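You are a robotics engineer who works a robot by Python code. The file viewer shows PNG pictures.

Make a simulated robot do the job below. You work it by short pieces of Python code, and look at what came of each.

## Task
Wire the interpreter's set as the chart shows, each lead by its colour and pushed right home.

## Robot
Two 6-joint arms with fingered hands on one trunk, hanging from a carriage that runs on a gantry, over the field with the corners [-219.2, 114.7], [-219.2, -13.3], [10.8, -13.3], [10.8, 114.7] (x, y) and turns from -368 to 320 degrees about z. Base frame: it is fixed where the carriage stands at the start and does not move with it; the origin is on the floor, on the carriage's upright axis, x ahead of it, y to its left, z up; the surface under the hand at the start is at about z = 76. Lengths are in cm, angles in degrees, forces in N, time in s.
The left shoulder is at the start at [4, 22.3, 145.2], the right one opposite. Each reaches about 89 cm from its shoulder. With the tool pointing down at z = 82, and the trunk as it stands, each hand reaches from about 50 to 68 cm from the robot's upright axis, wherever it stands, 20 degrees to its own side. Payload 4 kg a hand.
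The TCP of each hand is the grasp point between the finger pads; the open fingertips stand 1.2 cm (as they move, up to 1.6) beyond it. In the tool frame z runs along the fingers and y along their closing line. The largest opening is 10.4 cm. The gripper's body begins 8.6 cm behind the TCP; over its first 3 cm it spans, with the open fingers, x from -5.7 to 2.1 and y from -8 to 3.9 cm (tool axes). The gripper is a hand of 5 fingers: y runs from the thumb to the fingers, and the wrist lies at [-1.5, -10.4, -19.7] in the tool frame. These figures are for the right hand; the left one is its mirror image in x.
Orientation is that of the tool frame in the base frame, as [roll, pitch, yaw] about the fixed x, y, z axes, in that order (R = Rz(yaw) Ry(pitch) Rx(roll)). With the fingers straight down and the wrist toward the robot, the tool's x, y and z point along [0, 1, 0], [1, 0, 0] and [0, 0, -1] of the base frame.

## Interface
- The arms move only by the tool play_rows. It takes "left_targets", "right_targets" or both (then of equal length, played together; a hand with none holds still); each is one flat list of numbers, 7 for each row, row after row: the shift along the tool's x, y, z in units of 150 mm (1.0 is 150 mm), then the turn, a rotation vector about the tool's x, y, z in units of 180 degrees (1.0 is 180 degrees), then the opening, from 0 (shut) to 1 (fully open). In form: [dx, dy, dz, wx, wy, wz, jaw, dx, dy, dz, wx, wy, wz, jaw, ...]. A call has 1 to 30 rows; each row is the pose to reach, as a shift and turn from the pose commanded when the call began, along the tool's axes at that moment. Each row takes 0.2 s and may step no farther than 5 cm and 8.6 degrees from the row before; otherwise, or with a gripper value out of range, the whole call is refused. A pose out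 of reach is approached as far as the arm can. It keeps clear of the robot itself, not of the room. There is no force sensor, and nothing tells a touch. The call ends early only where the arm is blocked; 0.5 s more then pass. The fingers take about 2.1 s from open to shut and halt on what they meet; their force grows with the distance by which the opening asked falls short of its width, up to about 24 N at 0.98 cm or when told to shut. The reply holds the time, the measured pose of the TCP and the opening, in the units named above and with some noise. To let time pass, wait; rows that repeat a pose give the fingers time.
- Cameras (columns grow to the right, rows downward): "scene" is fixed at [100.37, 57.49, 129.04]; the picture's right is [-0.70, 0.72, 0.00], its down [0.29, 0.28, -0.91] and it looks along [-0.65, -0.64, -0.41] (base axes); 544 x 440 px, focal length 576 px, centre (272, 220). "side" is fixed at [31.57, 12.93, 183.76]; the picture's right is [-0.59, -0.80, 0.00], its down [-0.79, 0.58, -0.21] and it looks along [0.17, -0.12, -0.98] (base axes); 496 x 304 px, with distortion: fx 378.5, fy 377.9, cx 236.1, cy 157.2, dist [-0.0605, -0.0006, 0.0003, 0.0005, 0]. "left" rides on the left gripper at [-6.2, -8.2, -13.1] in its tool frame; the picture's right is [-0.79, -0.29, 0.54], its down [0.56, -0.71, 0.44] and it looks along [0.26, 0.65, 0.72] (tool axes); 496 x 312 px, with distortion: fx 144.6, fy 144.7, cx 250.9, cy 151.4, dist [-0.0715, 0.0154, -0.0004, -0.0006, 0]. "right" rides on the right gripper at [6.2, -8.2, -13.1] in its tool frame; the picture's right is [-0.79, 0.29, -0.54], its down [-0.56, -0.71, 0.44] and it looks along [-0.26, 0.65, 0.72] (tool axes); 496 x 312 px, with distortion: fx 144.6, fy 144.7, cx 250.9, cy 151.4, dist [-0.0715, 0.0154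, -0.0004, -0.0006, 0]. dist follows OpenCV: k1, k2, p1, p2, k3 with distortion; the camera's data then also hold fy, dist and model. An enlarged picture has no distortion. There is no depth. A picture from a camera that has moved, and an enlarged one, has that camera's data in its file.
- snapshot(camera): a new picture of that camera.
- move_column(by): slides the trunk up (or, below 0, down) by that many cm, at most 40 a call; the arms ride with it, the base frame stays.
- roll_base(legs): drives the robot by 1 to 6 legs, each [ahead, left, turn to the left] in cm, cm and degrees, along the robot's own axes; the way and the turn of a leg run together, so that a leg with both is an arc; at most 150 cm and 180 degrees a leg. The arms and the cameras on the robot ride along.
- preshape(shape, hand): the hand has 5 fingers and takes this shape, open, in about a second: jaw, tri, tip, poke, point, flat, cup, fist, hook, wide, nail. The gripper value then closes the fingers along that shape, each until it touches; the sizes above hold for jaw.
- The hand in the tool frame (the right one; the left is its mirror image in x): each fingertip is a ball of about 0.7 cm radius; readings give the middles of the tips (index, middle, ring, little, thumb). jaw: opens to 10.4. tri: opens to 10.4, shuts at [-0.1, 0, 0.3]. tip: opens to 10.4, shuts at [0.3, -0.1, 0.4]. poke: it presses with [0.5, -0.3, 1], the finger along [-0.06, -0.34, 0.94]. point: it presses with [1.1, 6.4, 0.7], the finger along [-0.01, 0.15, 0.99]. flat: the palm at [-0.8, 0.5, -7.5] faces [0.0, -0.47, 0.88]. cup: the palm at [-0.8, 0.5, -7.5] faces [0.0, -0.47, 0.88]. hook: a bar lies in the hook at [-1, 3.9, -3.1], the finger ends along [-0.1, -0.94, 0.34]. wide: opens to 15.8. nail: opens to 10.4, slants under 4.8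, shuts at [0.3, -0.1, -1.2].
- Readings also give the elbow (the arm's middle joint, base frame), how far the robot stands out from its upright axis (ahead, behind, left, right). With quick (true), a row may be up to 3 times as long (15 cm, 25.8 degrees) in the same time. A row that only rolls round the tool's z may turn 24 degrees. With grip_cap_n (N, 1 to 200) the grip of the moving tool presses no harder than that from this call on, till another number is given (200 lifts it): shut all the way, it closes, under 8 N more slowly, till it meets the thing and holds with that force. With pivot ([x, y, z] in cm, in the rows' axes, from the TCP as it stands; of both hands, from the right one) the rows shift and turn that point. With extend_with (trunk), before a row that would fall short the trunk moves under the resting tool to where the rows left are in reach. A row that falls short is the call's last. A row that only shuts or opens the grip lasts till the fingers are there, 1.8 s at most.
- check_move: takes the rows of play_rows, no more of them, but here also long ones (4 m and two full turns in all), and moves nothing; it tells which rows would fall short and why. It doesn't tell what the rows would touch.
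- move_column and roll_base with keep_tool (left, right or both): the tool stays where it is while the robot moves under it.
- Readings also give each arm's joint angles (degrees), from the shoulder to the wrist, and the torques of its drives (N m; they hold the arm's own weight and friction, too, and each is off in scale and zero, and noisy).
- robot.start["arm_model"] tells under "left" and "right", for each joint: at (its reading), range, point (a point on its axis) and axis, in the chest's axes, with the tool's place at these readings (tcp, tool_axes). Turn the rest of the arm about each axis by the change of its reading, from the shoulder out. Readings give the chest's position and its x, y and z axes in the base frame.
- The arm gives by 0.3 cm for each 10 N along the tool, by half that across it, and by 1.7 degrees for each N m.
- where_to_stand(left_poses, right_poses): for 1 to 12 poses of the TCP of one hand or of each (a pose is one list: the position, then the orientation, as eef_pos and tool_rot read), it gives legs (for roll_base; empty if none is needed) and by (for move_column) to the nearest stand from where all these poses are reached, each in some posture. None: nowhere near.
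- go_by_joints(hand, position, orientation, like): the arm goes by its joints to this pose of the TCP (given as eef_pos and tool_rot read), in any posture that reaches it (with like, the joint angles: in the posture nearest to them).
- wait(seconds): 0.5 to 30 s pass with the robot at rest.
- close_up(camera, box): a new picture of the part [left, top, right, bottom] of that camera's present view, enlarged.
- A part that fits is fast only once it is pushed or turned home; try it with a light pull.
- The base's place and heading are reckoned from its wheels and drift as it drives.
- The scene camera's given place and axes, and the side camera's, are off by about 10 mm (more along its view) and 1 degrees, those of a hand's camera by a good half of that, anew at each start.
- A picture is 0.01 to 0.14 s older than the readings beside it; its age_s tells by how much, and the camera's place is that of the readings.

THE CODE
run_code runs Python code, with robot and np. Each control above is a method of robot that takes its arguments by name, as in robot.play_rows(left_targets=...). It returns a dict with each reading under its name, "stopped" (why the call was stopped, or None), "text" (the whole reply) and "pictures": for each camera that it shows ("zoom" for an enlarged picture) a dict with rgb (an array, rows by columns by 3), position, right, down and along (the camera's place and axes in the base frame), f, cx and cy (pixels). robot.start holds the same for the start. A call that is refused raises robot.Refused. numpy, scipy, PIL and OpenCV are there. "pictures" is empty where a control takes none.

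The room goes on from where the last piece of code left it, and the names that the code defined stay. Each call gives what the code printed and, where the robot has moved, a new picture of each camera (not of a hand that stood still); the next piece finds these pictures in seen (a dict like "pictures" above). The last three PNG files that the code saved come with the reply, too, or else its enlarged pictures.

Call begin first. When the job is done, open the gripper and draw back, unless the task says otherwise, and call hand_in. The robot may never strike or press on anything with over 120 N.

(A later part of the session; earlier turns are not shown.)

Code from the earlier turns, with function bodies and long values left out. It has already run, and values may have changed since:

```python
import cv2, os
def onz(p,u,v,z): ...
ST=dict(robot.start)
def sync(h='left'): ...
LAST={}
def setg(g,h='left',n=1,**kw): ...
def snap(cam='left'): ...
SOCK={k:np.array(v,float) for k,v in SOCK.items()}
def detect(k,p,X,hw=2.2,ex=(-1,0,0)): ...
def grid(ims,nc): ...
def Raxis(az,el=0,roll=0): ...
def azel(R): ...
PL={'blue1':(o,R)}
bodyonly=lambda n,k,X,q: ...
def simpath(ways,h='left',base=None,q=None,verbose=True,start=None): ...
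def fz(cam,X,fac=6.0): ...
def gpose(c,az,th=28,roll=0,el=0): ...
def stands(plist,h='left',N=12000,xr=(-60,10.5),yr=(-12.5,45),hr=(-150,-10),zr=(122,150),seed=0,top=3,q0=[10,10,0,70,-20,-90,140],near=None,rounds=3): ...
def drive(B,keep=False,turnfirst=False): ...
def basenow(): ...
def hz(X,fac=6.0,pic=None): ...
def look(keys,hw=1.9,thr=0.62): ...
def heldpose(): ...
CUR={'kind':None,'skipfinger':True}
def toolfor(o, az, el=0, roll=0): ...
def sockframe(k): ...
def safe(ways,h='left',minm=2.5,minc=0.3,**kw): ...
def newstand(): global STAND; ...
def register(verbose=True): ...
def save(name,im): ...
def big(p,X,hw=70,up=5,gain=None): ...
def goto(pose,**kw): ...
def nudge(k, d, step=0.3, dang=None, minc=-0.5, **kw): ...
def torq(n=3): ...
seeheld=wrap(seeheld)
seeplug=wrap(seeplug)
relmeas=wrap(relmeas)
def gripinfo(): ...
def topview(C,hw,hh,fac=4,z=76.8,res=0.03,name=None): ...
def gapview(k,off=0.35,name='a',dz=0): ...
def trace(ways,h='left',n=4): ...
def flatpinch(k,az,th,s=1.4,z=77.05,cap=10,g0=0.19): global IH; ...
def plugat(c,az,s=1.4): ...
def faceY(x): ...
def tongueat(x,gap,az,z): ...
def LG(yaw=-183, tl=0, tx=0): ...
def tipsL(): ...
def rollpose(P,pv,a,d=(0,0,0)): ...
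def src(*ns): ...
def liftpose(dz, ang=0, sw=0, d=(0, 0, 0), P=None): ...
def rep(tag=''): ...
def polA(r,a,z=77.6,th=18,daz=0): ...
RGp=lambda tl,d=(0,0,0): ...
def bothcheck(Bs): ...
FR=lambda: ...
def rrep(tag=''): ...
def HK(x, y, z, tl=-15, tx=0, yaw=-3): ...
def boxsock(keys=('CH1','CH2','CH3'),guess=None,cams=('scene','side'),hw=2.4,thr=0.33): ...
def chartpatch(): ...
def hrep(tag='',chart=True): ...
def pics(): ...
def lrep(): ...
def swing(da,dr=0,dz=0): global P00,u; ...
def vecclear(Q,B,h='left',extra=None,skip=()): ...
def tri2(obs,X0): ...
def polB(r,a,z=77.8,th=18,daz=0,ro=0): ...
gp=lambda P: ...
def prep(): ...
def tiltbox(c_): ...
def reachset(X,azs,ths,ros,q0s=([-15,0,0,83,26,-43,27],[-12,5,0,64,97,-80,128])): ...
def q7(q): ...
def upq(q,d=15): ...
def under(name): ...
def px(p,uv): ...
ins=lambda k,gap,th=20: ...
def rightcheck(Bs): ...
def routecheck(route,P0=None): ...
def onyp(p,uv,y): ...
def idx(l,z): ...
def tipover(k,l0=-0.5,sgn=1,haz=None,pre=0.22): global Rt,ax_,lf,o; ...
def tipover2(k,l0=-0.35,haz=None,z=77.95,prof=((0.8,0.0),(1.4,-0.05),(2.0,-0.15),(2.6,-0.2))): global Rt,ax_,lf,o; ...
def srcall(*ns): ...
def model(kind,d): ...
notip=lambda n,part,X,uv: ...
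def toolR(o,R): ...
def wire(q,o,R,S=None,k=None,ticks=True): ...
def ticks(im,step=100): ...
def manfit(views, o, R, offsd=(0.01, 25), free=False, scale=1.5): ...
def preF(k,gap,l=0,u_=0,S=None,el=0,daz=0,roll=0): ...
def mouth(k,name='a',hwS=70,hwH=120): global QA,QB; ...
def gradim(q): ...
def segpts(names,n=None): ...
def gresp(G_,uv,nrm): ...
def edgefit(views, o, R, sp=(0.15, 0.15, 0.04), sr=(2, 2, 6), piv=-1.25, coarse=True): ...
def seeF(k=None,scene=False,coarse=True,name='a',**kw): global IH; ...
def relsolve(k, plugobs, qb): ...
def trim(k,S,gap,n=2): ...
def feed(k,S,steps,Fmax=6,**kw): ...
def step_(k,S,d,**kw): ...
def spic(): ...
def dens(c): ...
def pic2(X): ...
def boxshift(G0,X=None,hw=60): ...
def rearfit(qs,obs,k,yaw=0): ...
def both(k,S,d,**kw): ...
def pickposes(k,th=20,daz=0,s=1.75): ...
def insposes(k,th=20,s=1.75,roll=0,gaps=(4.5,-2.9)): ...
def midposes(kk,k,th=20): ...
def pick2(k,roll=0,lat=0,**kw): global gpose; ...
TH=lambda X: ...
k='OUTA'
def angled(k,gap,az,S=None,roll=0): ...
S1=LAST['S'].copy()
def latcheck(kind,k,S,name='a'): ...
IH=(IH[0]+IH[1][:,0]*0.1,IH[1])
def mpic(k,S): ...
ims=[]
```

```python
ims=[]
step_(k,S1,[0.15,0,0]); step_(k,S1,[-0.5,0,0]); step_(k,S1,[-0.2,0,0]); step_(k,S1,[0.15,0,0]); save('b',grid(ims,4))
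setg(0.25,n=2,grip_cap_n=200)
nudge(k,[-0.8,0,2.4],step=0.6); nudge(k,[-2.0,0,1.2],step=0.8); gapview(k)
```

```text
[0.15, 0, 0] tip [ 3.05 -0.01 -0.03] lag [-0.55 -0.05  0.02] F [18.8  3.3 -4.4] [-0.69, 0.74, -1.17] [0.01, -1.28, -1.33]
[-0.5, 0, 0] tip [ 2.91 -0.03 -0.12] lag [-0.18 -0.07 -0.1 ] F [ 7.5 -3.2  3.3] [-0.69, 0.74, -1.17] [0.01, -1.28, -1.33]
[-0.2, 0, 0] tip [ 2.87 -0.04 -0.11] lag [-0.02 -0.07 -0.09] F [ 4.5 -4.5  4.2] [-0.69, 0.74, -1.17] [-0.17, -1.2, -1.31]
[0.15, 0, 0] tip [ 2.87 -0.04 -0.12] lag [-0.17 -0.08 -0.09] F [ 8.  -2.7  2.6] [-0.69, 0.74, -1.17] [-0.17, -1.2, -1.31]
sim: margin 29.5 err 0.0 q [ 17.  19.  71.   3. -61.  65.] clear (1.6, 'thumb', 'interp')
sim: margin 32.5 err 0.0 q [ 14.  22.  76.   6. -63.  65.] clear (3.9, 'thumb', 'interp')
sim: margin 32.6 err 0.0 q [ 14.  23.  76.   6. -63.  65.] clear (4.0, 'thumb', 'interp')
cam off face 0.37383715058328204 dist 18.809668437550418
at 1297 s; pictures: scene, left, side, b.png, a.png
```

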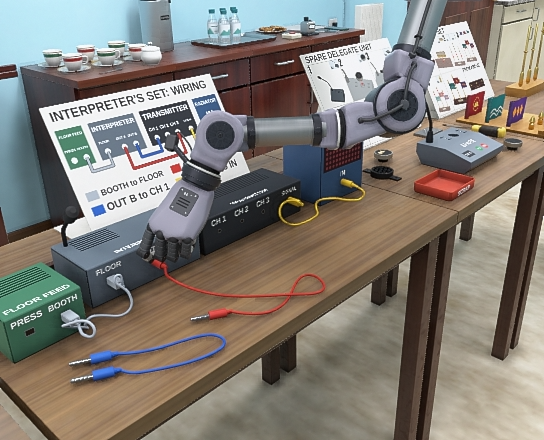

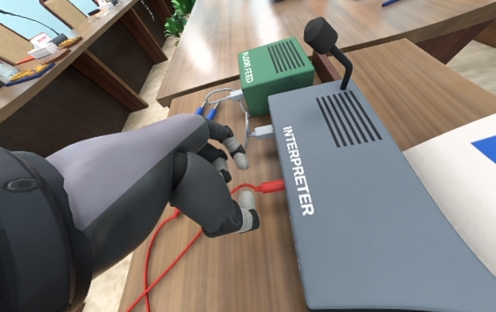

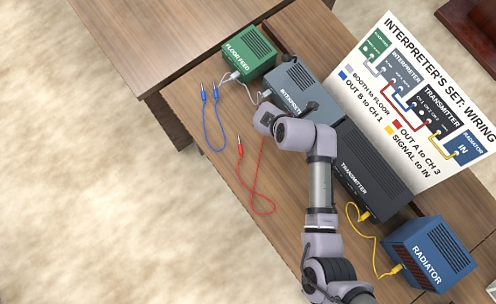

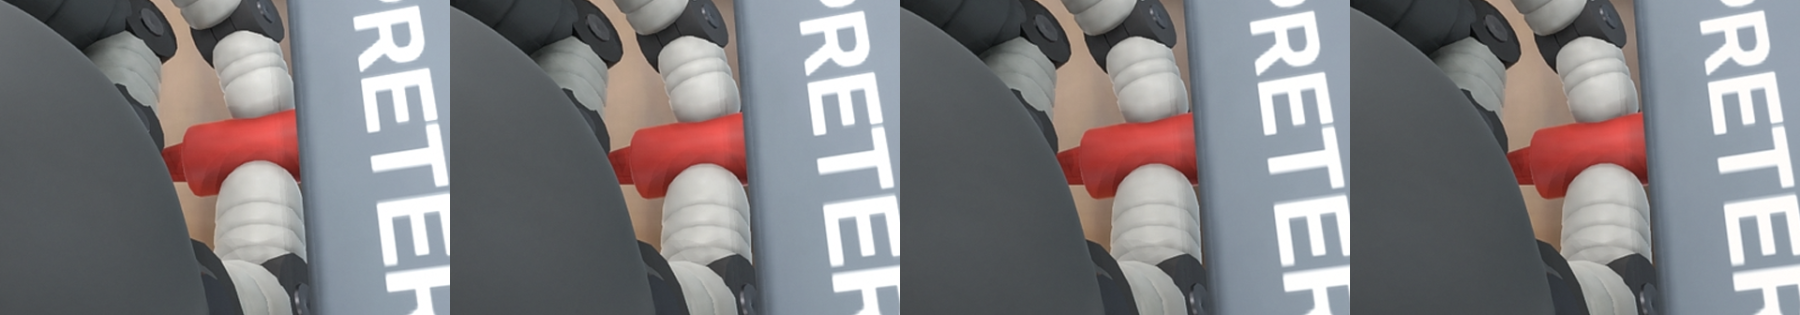

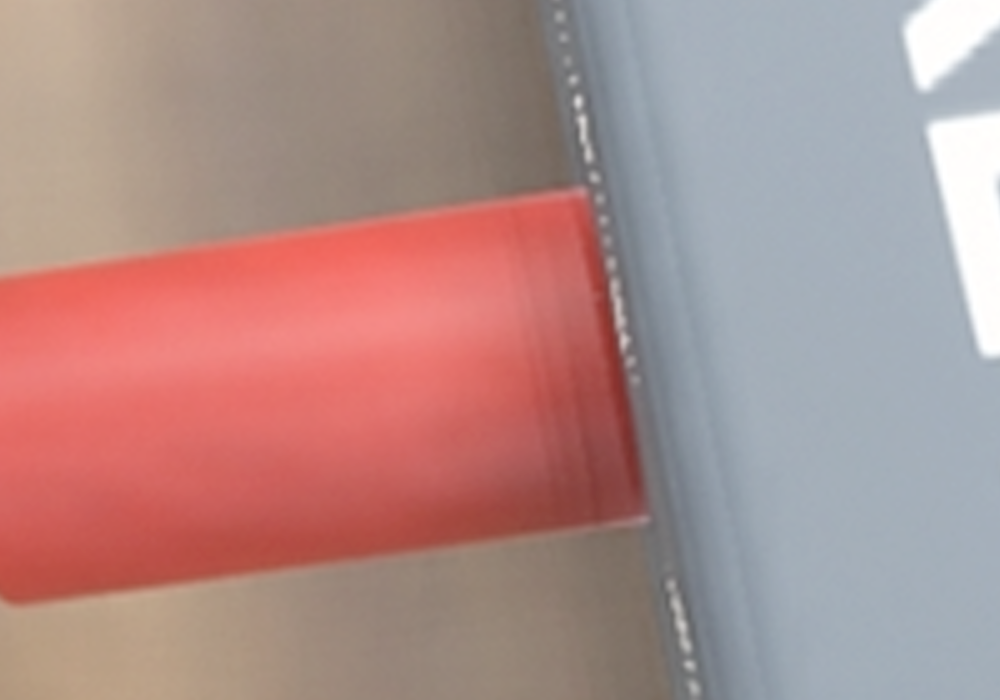

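```python
nudge(k,[-3,0,2],step=1.5,minc=1)
kk='red1'; PL[kk]=(np.array([53.3,-2.7,76.8]),Raxis(-28))
o,R=PL[kk]; c=o-1.75*R[:,0]
safe([gpose(c+[0,0,6],-45,20),gpose(c+[0,0,3.2]-1.0*R[:,0],-28,20)])
s=fz('scene',o,6); ims=seeplug(kk,['scene'],keep=bodyonly,offs=3.,sp=(.8,.8,.1),sr=(1,1,10)); save('a',grid(ims,2))
stands(pickposes(kk)[::-1]+midposes(kk,'CH3')+insposes('CH3'),hr=(-120,20),xr=(-45,10.5),N=20000,top=3)
stands(insposes('CH3'),hr=(-120,20),xr=(-45,10.5),N=10000,top=3,near=basenow(),q0=ST['left_joint angles'])
```

```text
sim: margin 35.2 err 0.0 q [ 10.  28.  82.  11. -65.  67.] clear (5.8, 'thumb', 'interp')
sim: margin 31.3 err 0.0 q [ 11.  21.  67. -17. -78. 126.] clear (3.6, 'hand', 'table')
fit score 83 [62, 40] | red1 [53.26 -2.71 76.78] (-27.4, 0.3) moved [-0.04 -0.01 -0.02]
[-17. -12. -72. 148.] score 13 mg 13 cl 3.3 [[-3, 28, 24, -8, -41, 159], [-36, 5, 79, -54, -37, 139]]
[-17. -12. -71. 148.] score 13 mg 13 cl 3.3 [[-2, 27, 25, -10, -42, 159], [-35, 4, 78, -56, -36, 139]]
[-18. -12. -73. 148.] score 13 mg 13 cl 3.3 [[-4, 29, 25, -6, -42, 158], [-37, 6, 80, -52, -38, 139]]
[-18.  -5. -83. 150.] score 16 mg 16 cl 3.9 [[-40, 8, 74, -56, -38, 156], [-32, 6, 74, -50, -42, 145]]
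[-21.  -5. -82. 150.] score 16 mg 16 cl 3.9 [[-39, 12, 72, -53, -36, 156], [-30, 9, 72, -47, -41, 145]]
[-18.   2. -90. 150.] score 16 mg 17 cl 4.0 [[-37, 7, 74, -50, -43, 155], [-28, 7, 72, -45, -47, 147]]
at 1301 s; pictures: scene, left, side, a.png
```

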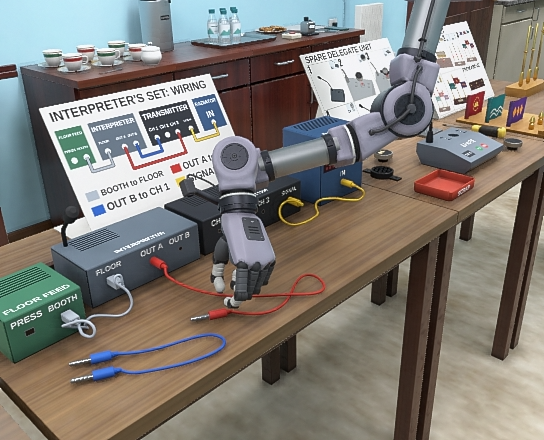

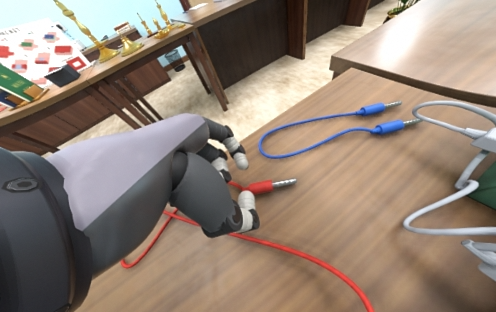

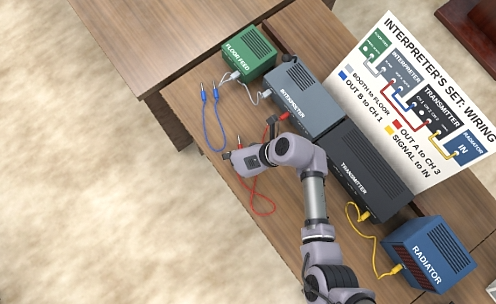

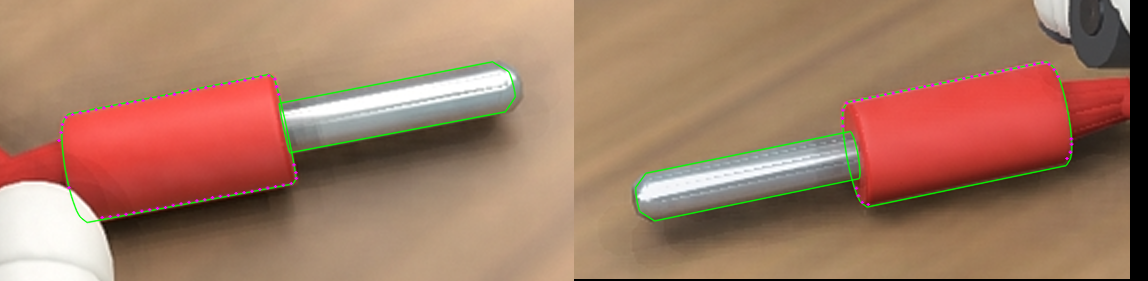

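```python
def angposes(k,th=20,s=1.5,az=-60,gap=6,roll=0):
    tip=SOCK[k]-sockframe(k)[:,0]*gap; return [gpose(tip-(2.9+s)*Raxis(az)[:,0],az,th,roll)]
for r_ in (0,-11,-20):
    print(r_); stands(angposes('CH3',roll=r_)+insposes('CH3',s=1.5,roll=r_),hr=(-130,-30),xr=(-45,10.5),yr=(-12.5,60),N=15000,top=2)
```

```text
0
[-24.  27. -90. 150.] score 14 mg 14 cl 3.5 [[11, 7, 38, -33, -64, 158], [20, 11, 21, -45, -39, 144]]
[-24.  26. -88. 150.] score 14 mg 15 cl 3.5 [[11, 5, 38, -36, -64, 157], [20, 8, 21, -48, -40, 143]]
-11
[ -15.   14. -100.  132.] score 16 mg 16 cl 4.1 [[-37, 9, 121, -17, -97, 156], [-33, 21, 117, -10, -85, 134]]
[-19.  12. -96. 131.] score 16 mg 16 cl 4.0 [[-38, 16, 123, -12, -97, 156], [-34, 27, 118, -5, -83, 133]]
-20
[-18.  15. -91. 132.] score 21 mg 22 cl 5.4 [[-30, 16, 119, -5, -93, 150], [-21, 24, 111, 4, -84, 123]]
[-17.  12. -90. 136.] score 21 mg 22 cl 5.4 [[-35, 12, 115, -9, -84, 150], [-26, 20, 109, 0, -76, 123]]
at 1301 s; pictures: none, as the robot has not moved
```

```python
stands(pickposes(kk)[::-1]+[gpose([45,-4,86],-50,20,-10),gpose([33,-6,84],-70,20,-20)]+angposes('CH3',roll=-20,az=-65)+insposes('CH3',s=1.5,roll=-20),hr=(-130,-30),xr=(-45,10.5),yr=(-12.5,60),N=25000,top=3)
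Bc=[-17,12,-89,134]
route=[[-21,-11.7,-58,134],[-19,0,-58,134],[-19,0,-74,134],[-17,12,-74,134],Bc]
for P in (gpose([47,-4,84],-60,20,-10),gpose([45,-4,84],-70,20,-15),gpose([40,-5,84],-70,20,-15)):
    mm,me,q=simpath([P]); q_=ST['left_joint angles']; ST['left_joint angles']=list(q); print(routecheck(route,P)); ST['left_joint angles']=q_
rightcheck(route)
```

```text
[-25. -12. -50. 138.] score 20 mg 21 cl 4.9 [[22, 24, 30, -19, -55, 135], [-16, 11, 102, 1, -69, 76]]
[-25. -11. -50. 137.] score 20 mg 21 cl 4.9 [[22, 24, 32, -19, -58, 134], [-15, 11, 103, 1, -72, 76]]
[-25. -11. -50. 137.] score 20 mg 20 cl 4.9 [[23, 24, 32, -19, -58, 134], [-14, 10, 103, 1, -72, 76]]
sim: margin 32.5 err 0.0 q [ -4.  32.  93.   7. -75. 101.] clear (4.3, 'hand', 'table')
(np.float64(-4.7), [[-37, 58, 100, 19, -59, 137], [-11, 34, 98, 5, -79, 118], [-60, 74, 106, 20, -54, 172], [-19, 40, 100, 10, -83, 137], [-65, 76, 108, 26, -56, 172]])
sim: margin 32.6 err 0.0 q [ -8.  37.  97.  18. -72.  93.] clear (4.1, 'hand', 'table')
(np.float64(-14.2), [[-48, 68, 102, 25, -46, 137], [-17, 39, 102, 15, -74, 112], [-58, 71, 108, 19, -47, 159], [-66, 110, 108, 21, -42, 172], [-66, 83, 109, 16, -44, 172]])
sim: margin 32.3 err 0.0 q [-14.  33. 106.  13. -75.  97.] clear (4.1, 'hand', 'table')
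(np.float64(-4.6), [[-51, 65, 110, 17, -51, 144], [-20, 33, 109, 8, -79, 113], [-66, 78, 114, 11, -50, 172], [-24, 37, 110, 10, -82, 131], [-66, 77, 115, 15, -55, 172]])
right (9.5, 'elbow', 'signs')
at 1301 s; pictures: none, as the robot has not moved
```

```python
Bc=[-25,-11.5,-50,137.3]
safe([gpose([48,-4,84],-55,20)]); route=[[-21.1,-11.7,-44,137.3],[-25,-11.5,-44,137.3],Bc]; m,Q=routecheck(route); print(m,Q)
if m>8 and rightcheck(route)>5: drive(Bc,keep=True)
newstand(); DET=[]
for c,az,r_ in (([48,-5,84],-85,-10),([40,-6,84],-85,-15),([32,-6,84],-88,-20)):
    safe([gpose(c,az,20,r_)]); look(['OUTB','CH1','CH2','CH3'])
register(); sync('left'); save('a',grid([cv2.resize(d,(200,200)) for d in DET],5))
```

```text
sim: margin 31.9 err 0.0 q [ -2.  26.  89. -10. -73. 106.] clear (4.4, 'hand', 'table')
32.7 [[0, 23, 80, -14, -66, 107], [6, 24, 72, -13, -63, 105], [-3, 31, 77, -7, -64, 113]]
right (11.0, 'elbow', 'signs')
basecheck (7.8, 'hand', 'table') 32.58685391523724
base [-25.1  -11.64 -50.11 136.84]
sim: margin 43.6 err 0.0 q [ -6.  42.  79.  25. -52.  77.] clear (7.3, 'hand', 'table')
OUTB 0.9 
sim: margin 48.4 err 0.0 q [-18.  42.  94.  24. -58.  87.] clear (7.2, 'hand', 'table')
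OUTB 0.92 CH1 0.96 CH2 0.95 
sim: margin 37.2 err 0.0 q [-28.  43. 107.  25. -61.  91.] clear (7.0, 'hand', 'table')
OUTB 0.86 CH1 0.92 CH2 0.95 CH3 0.96 
W [-0.04  0.21  0.24 -0.08] rms px 2.0155954243167034 n 8
at 1311 s; pictures: scene, right, left, side, a.png
```

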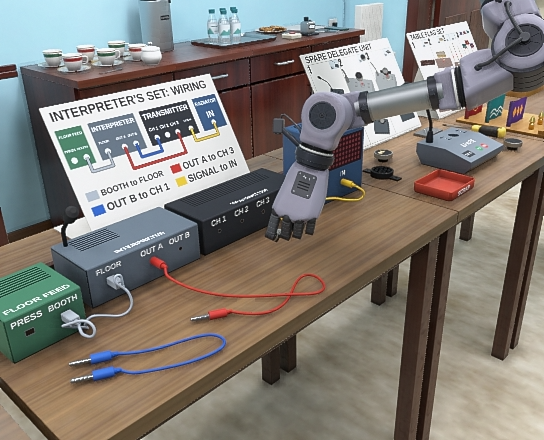

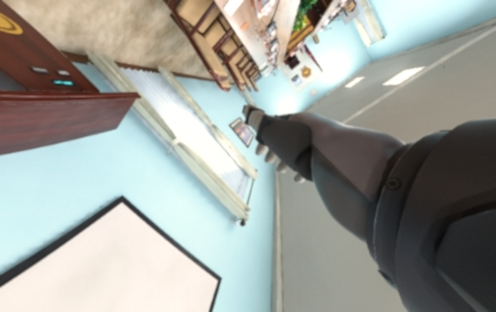

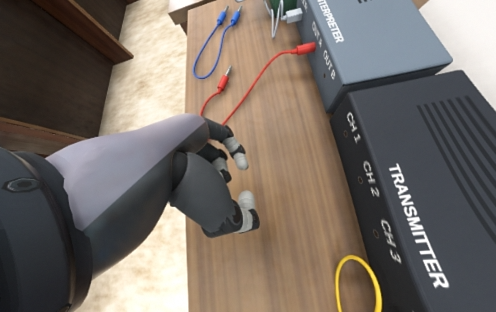

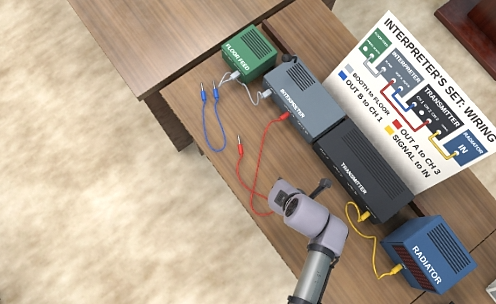

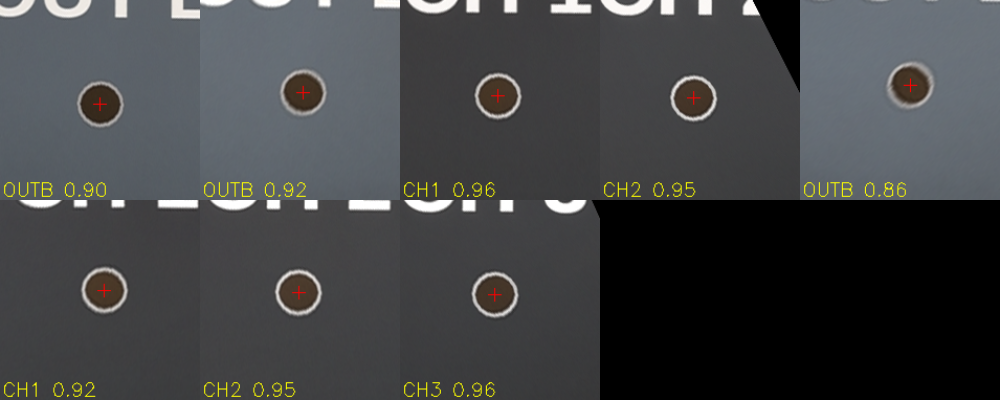

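```python
for k_ in ['OUTB','CH1','CH2','CH3']:
    pb=fz('scene',SOCK[k_],6); s2,uv2,im,_=detect(k_,pb,SOCK[k_],1.5,[-1,0,0]); print(k_,round(s2,2),np.round(onz(pb,*uv2,80.17),2),np.round(onyp(pb,*uv2,-19.1),2),SOCK[k_])
safe([gpose([46,-4,85],-55,20)])
t=topview([30,-10],24,14,fac=2.5,res=0.04,name='a'); save('b',fz('scene',[20,-15,80],6)['rgb'])
```

```text
Traceback (most recent call last):
  File "code359", line 2, in <module>
    pb=fz('scene',SOCK[k_],6); s2,uv2,im,_=detect(k_,pb,SOCK[k_],1.5,[-1,0,0]); print(k_,round(s2,2),np.round(onz(pb,*uv2,80.17),2),np.round(onyp(pb,*uv2,-19.1),2),SOCK[k_])
                                                                                                                                             ~~~~^^^^^^^^^^^^^^^
TypeError: onyp() takes 3 positional arguments but 4 were given
at 1311 s; pictures: 3743_zoom.png
```

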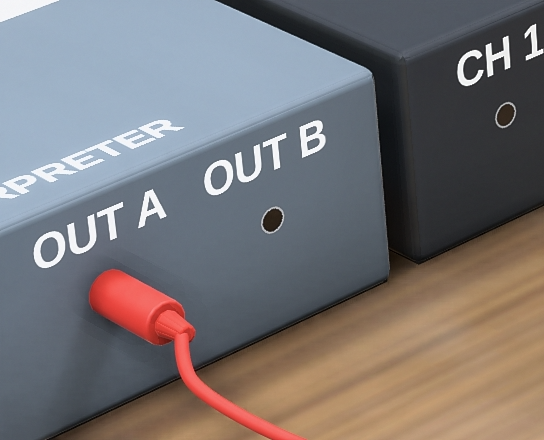

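```python
safe([gpose([46,-4,85],-55,20)])
for k_ in ['OUTB','CH1','CH2','CH3']:
    pb=fz('scene',SOCK[k_],6); s2,uv2,im,_=detect(k_,pb,SOCK[k_],1.5,np.array([-1.,0,0])); print(k_,round(s2,2),np.round(onz(pb,*uv2,80.17),2),SOCK[k_])
t=topview([30,-10],24,14,fac=2.5,res=0.04,name='a'); save('b',fz('scene',[20,-15,80],6)['rgb'])
```

```text
sim: margin 39.2 err 0.0 q [ -7.  32.  84.  -6. -68. 115.] clear (7.5, 'hand', 'table')
OUTB 0.9 [ 45.92 -19.1   80.17] [ 45.89 -19.09  80.17]
CH1 0.92 [ 36.47 -19.14  80.17] [ 36.33 -19.1   80.32]
CH2 0.16 [ 29.71 -19.48  80.17] [ 30.3  -19.1   80.33]
CH3 0.1 [ 25.26 -18.57  80.17] [ 24.31 -19.1   80.32]
at 1312 s; pictures: scene, left, side, a.png, b.png
```

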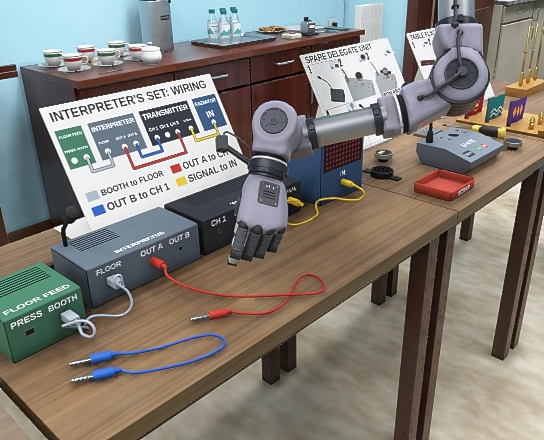

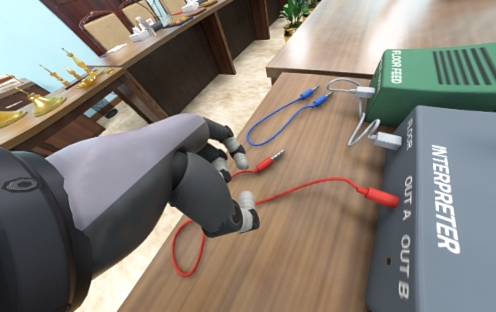

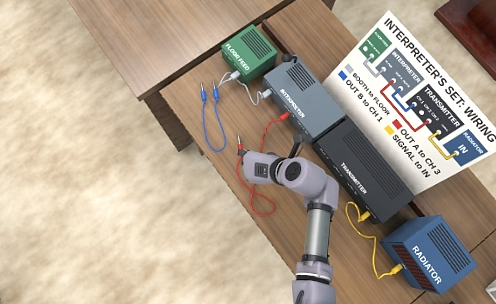

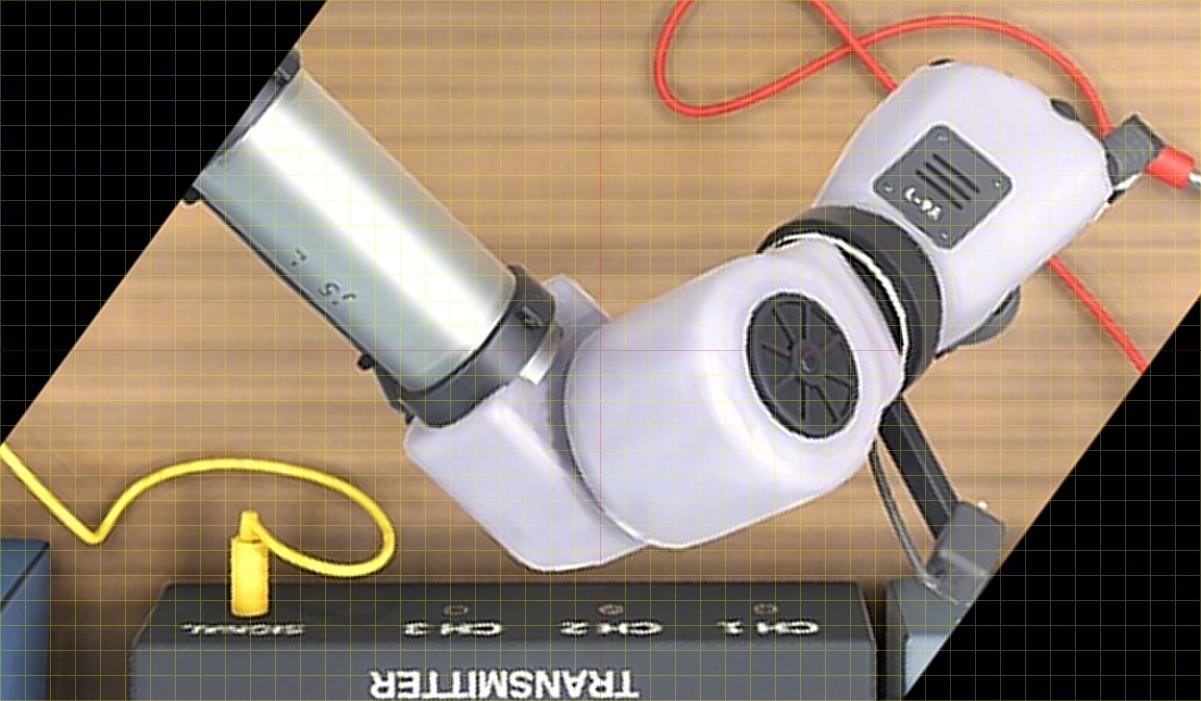

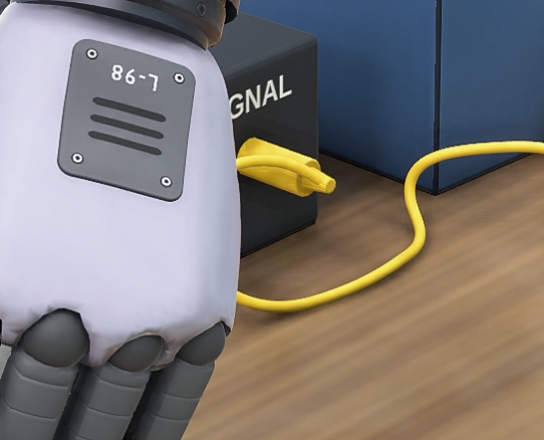

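```python
for k_,x in (('CH1',36.44),('CH2',30.43),('CH3',24.43)): SOCK[k_]=np.array([x,-19.11,80.19])
register(); snap(); sync('left')
o,R=PL[kk]; c=o-1.75*R[:,0]; az=azel(R)[0]
safe([gpose(c+[0,0,5],az,20)]); goto(gpose(c+[0,0,2.6]-1.0*R[:,0],az,20),minc=-0.5)
ims0=seeplug(kk,['scene'],keep=bodyonly,offs=3.,sp=(.5,.5,.1),sr=(1,1,8)); save('b',grid(ims0,2))
ims=pick2(kk,roll=1,lat=0,th=20,s=1.85,press=0.12,hover=False); 
s=fz('scene',PL[kk][0],6); save('a',grid(ims+[s['rgb']],2))
```

```text
W [ 0.08  0.19  0.12 -0.32] rms px 2.432908490994435 n 8
sim: margin 37.5 err 0.0 q [ 14.  27.  53. -12. -71. 130.] clear (5.4, 'hand', 'table')
sim: margin 36.2 err 0.0 q [ 14.  26.  49. -14. -67. 132.] clear (3.0, 'hand', 'table')
sim: margin 36.2 err 0.0 q [ 14.  26.  49. -14. -67. 132.] clear (3.0, 'hand', 'table')
fit score 94 [71, 37] | red1 [53.38 -2.75 76.81] (-27.5, 0.3) moved [ 0.12 -0.04  0.03]
sim: margin 32.4 err 0.0 q [ 21.  24.  34. -19. -59. 134.] clear (0.9, 'hand', 'table')
sim: margin 31.0 err 0.0 q [ 21.  24.  33. -19. -58. 135.] clear (0.7, 'hand', 'table')
0.25 lag 0.03 tips z [77.   77.05] [12.06, 12.51, 0.0, 4.34, -1.63, -0.06, -0.12]
sim: margin 30.2 err 0.0 q [ 21.  24.  32. -20. -58. 135.] clear (0.5, 'hand', 'table')
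0.1 lag -0.01 tips z [76.81 77.01] [10.69, 10.68, 0.02, 3.81, -0.96, -0.15, -0.08]
sim: margin 29.4 err 0.0 q [ 22.  24.  31. -20. -57. 135.] clear (0.4, 'hand', 'table')
-0.05 lag 0.11 tips z [76.78 76.99] [8.97, 11.03, -0.22, 3.16, -0.6, -0.03, -0.21]
sim: margin 28.4 err 0.01 q [ 22.  24.  30. -20. -57. 135.] clear (0.2, 'hand', 'table')
-0.2 lag 0.3 tips z [76.82 76.99] [8.39, 9.54, -0.52, 2.52, -0.27, 0.3, -0.15]
1.13 [[-0.72, 0.86, -1.2], [1.02, -0.38, -4.69], [2.68, -0.64, -5.52], [4.16, -0.88, -6.14], [-0.06, -1.52, -1.4]] [76.86 76.94]
sim: margin 34.2 err 0.0 q [ 20.  24.  36. -18. -60. 134.] clear (1.2, 'hand', 'table')
fit score 74 [88] | held [53.25 -3.12 77.13] (-31.7, -0.5) change [ 0.25 -0.17 -0.16] in tool [-1.91 -0.75 -0.46] [-0.89 -0.3   0.35] sd [0.01 0.02 0.05 0.   1.82 0.88] offs []
gap 0.83 tip dist 2.59 s -1.8 -1.7 radial 1.15 1.47 tips above axis 0.22 lean 20.4
at 1321 s; pictures: scene, left, side, b.png, a.png
```

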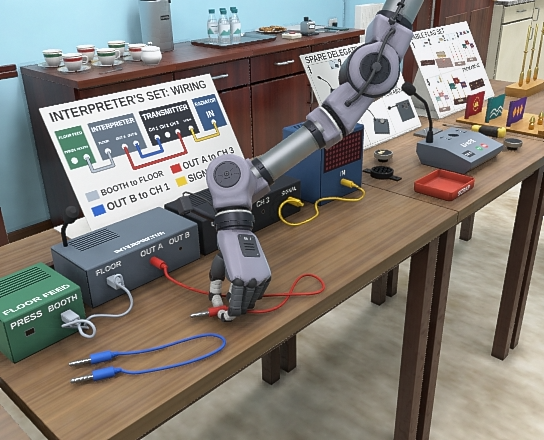

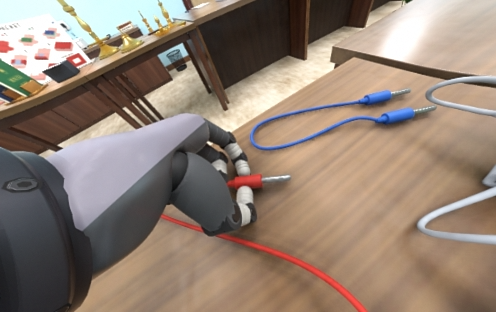

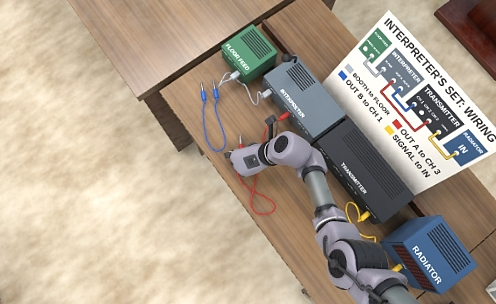

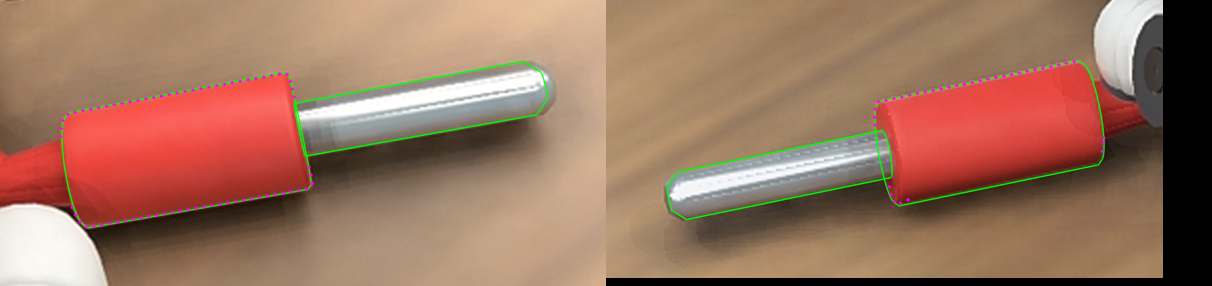

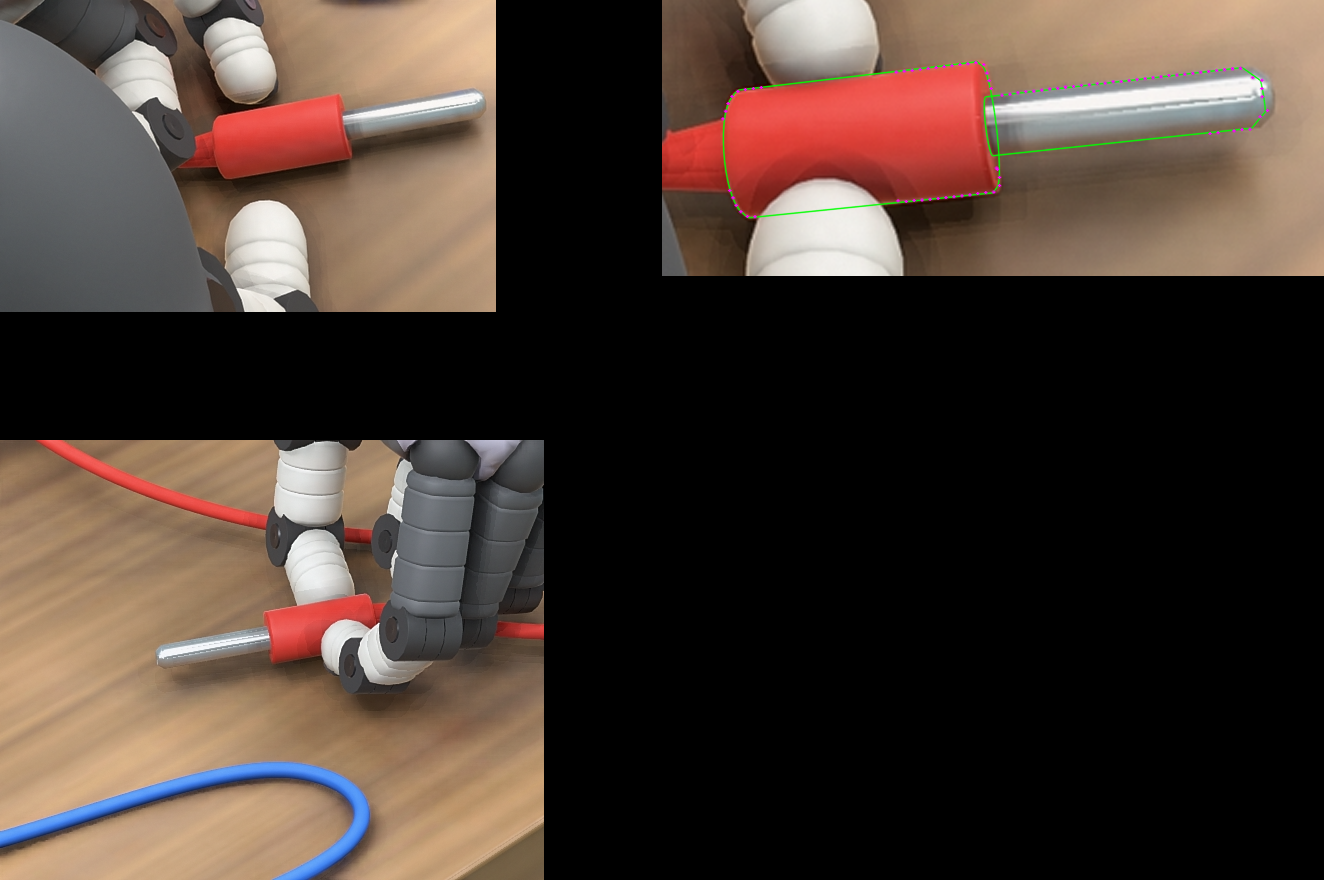

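```python
setg(0,n=3,grip_cap_n=12); o,Rp=heldpose()
safe([toolfor(o+[0,0,3],-32),toolfor([50,-5,84],-45,0,-5)],step=1.2,astep=5,minc=-1); ims=seeheld('red',['scene']); gripinfo(); i1=fz('scene',[40,-4,78],2.5)['rgb']
safe([toolfor([42,-7,86],-58,0,-12)],step=1.2,astep=5); i2=fz('scene',[40,-4,78],2.5)['rgb']
save('a',grid(ims+[i1,i2],2))
```

```text
sim: margin 36.6 err 0.01 q [  2.  32.  74.  -1. -73. 121.] clear (3.9, 'hand', 'table')
fit score 143 [110, 76] | held [49.97 -5.08 83.82] (-45.5, 1.4) change [-0.02 -0.01 -0.  ] in tool [-1.89 -0.75 -0.46] [-0.89 -0.31  0.33] sd [0.01 0.01 0.03 0.   0.18 0.11] offs [ -0.98 -11.35]
gap 0.78 tip dist 2.49 s -1.81 -1.69 radial 1.11 1.4 tips above axis 0.18 lean 19.3
sim: margin 37.2 err 0.0 q [-12.  36.  97.  10. -78. 116.] clear (8.3, 'hand', 'table')
at 1325 s; pictures: scene, left, side, a.png
```

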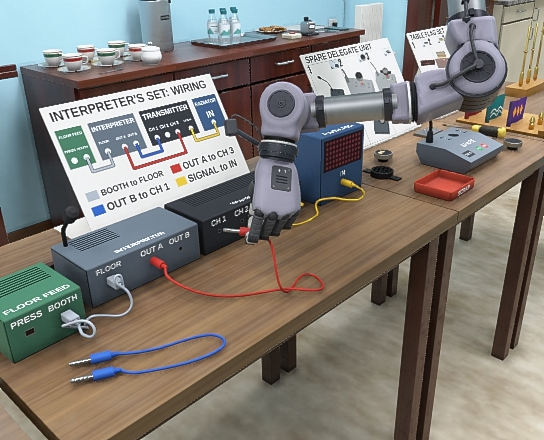

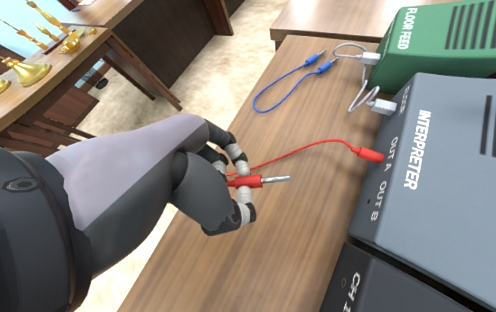

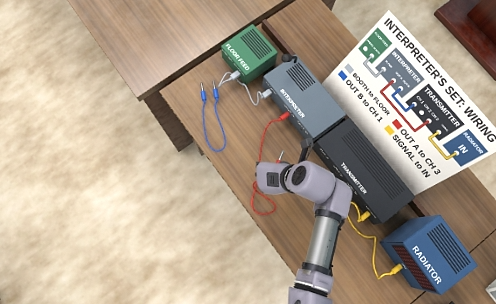

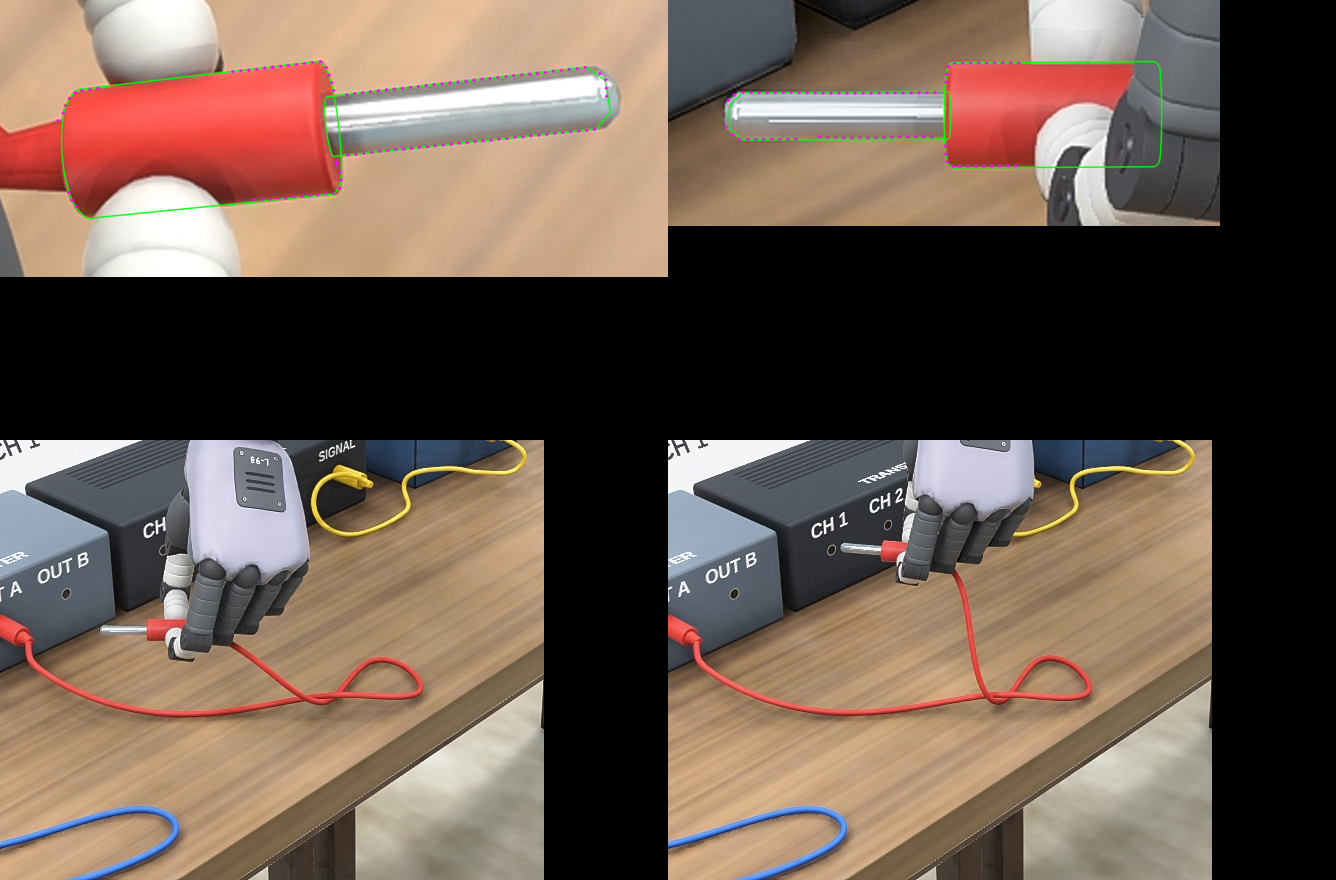

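```python
k='CH3'; F=sockframe(k)
safe([toolfor([33,-8,85],-62,0,-18),toolfor([26,-9.5,83.5],-64,0,-20)],step=1.2,astep=5); i1=fz('scene',[35,-6,78],2.5)['rgb']
goto(angled(k,6.0,-64,roll=-20),step=1.0)
ims=relmeas('red',k); save('a',grid(ims,2)); save('b',i1)
```

```text
sim: margin 29.8 err 0.0 q [-27.  23. 114.   3. -80. 114.] clear (6.9, 'hand', 'table')
sim: margin 24.0 err 0.0 q [-26.  14. 110.  -4. -76. 110.] clear (3.6, 'hand', 'table')
sim: margin 24.0 err 0.0 q [-26.  14. 110.  -4. -76. 110.] clear (3.6, 'hand', 'table')
fit score 105 [83, 60] | det 0 0.97; det 1 0.95; res [array([-1.3,  0.6]), array([-3.2, -1.2])]
socket [ 24.37 -19.08  79.97] vs map [-0.06  0.03 -0.22] | tip (depth,left,up) [-5.81 -0.09  0.17] angles [22.91  0.46] | slip [-0.05 -0.07 -0.09] offs [-7.53 -4.73]
at 1331 s; pictures: scene, left, side, a.png, b.png
```

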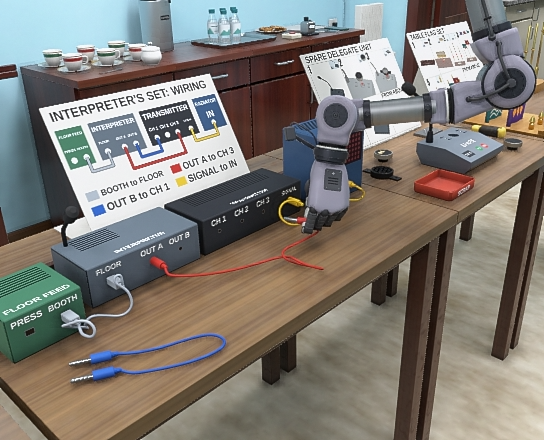

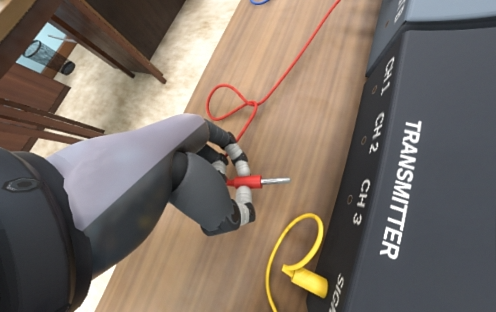

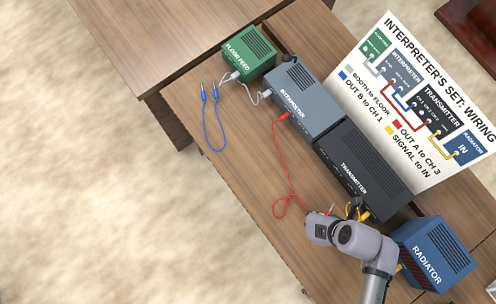

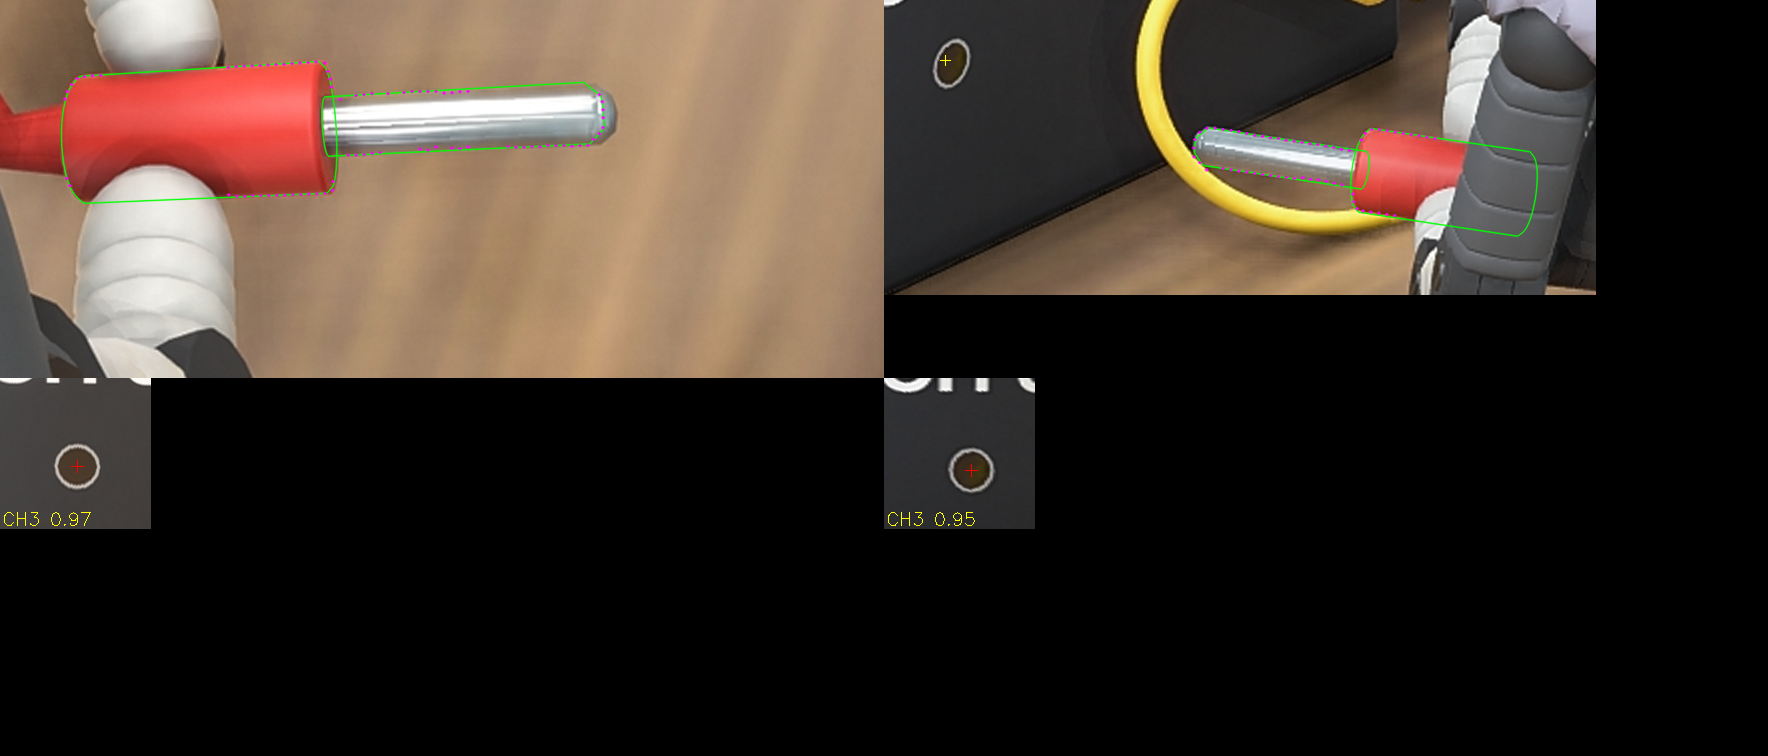

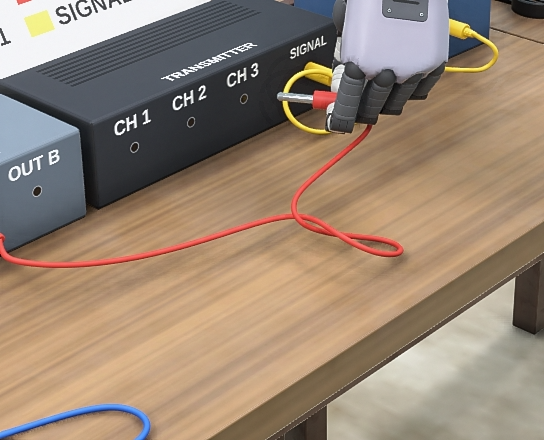

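```python
Sa=LAST['S'].copy()
goto(angled(k,3.8,-76,S=Sa,roll=-20),step=1.0)
ims=relmeas('red',k); save('a',grid(ims,2)); Sb=LAST['S'].copy()
```

```text
sim: margin 24.0 err 0.0 q [-23.  14. 108.  -3. -75. 101.] clear (3.5, 'hand', 'table')
sim: margin 24.0 err 0.0 q [-23.  14. 108.  -3. -75. 101.] clear (3.5, 'hand', 'table')
fit score 128 [102, 45] | det 0 0.89; det 1 0.93; res [array([-1.1,  0.7]), array([-2.7, -0.7])]
socket [ 24.38 -19.09  80.  ] vs map [-0.05  0.02 -0.19] | tip (depth,left,up) [-3.67 -0.14 -0.07] angles [13.45 -0.68] | slip [-0.01 -0.   -0.04] offs [-6.53 -3.47]
at 1332 s; pictures: scene, left, side, a.png
```

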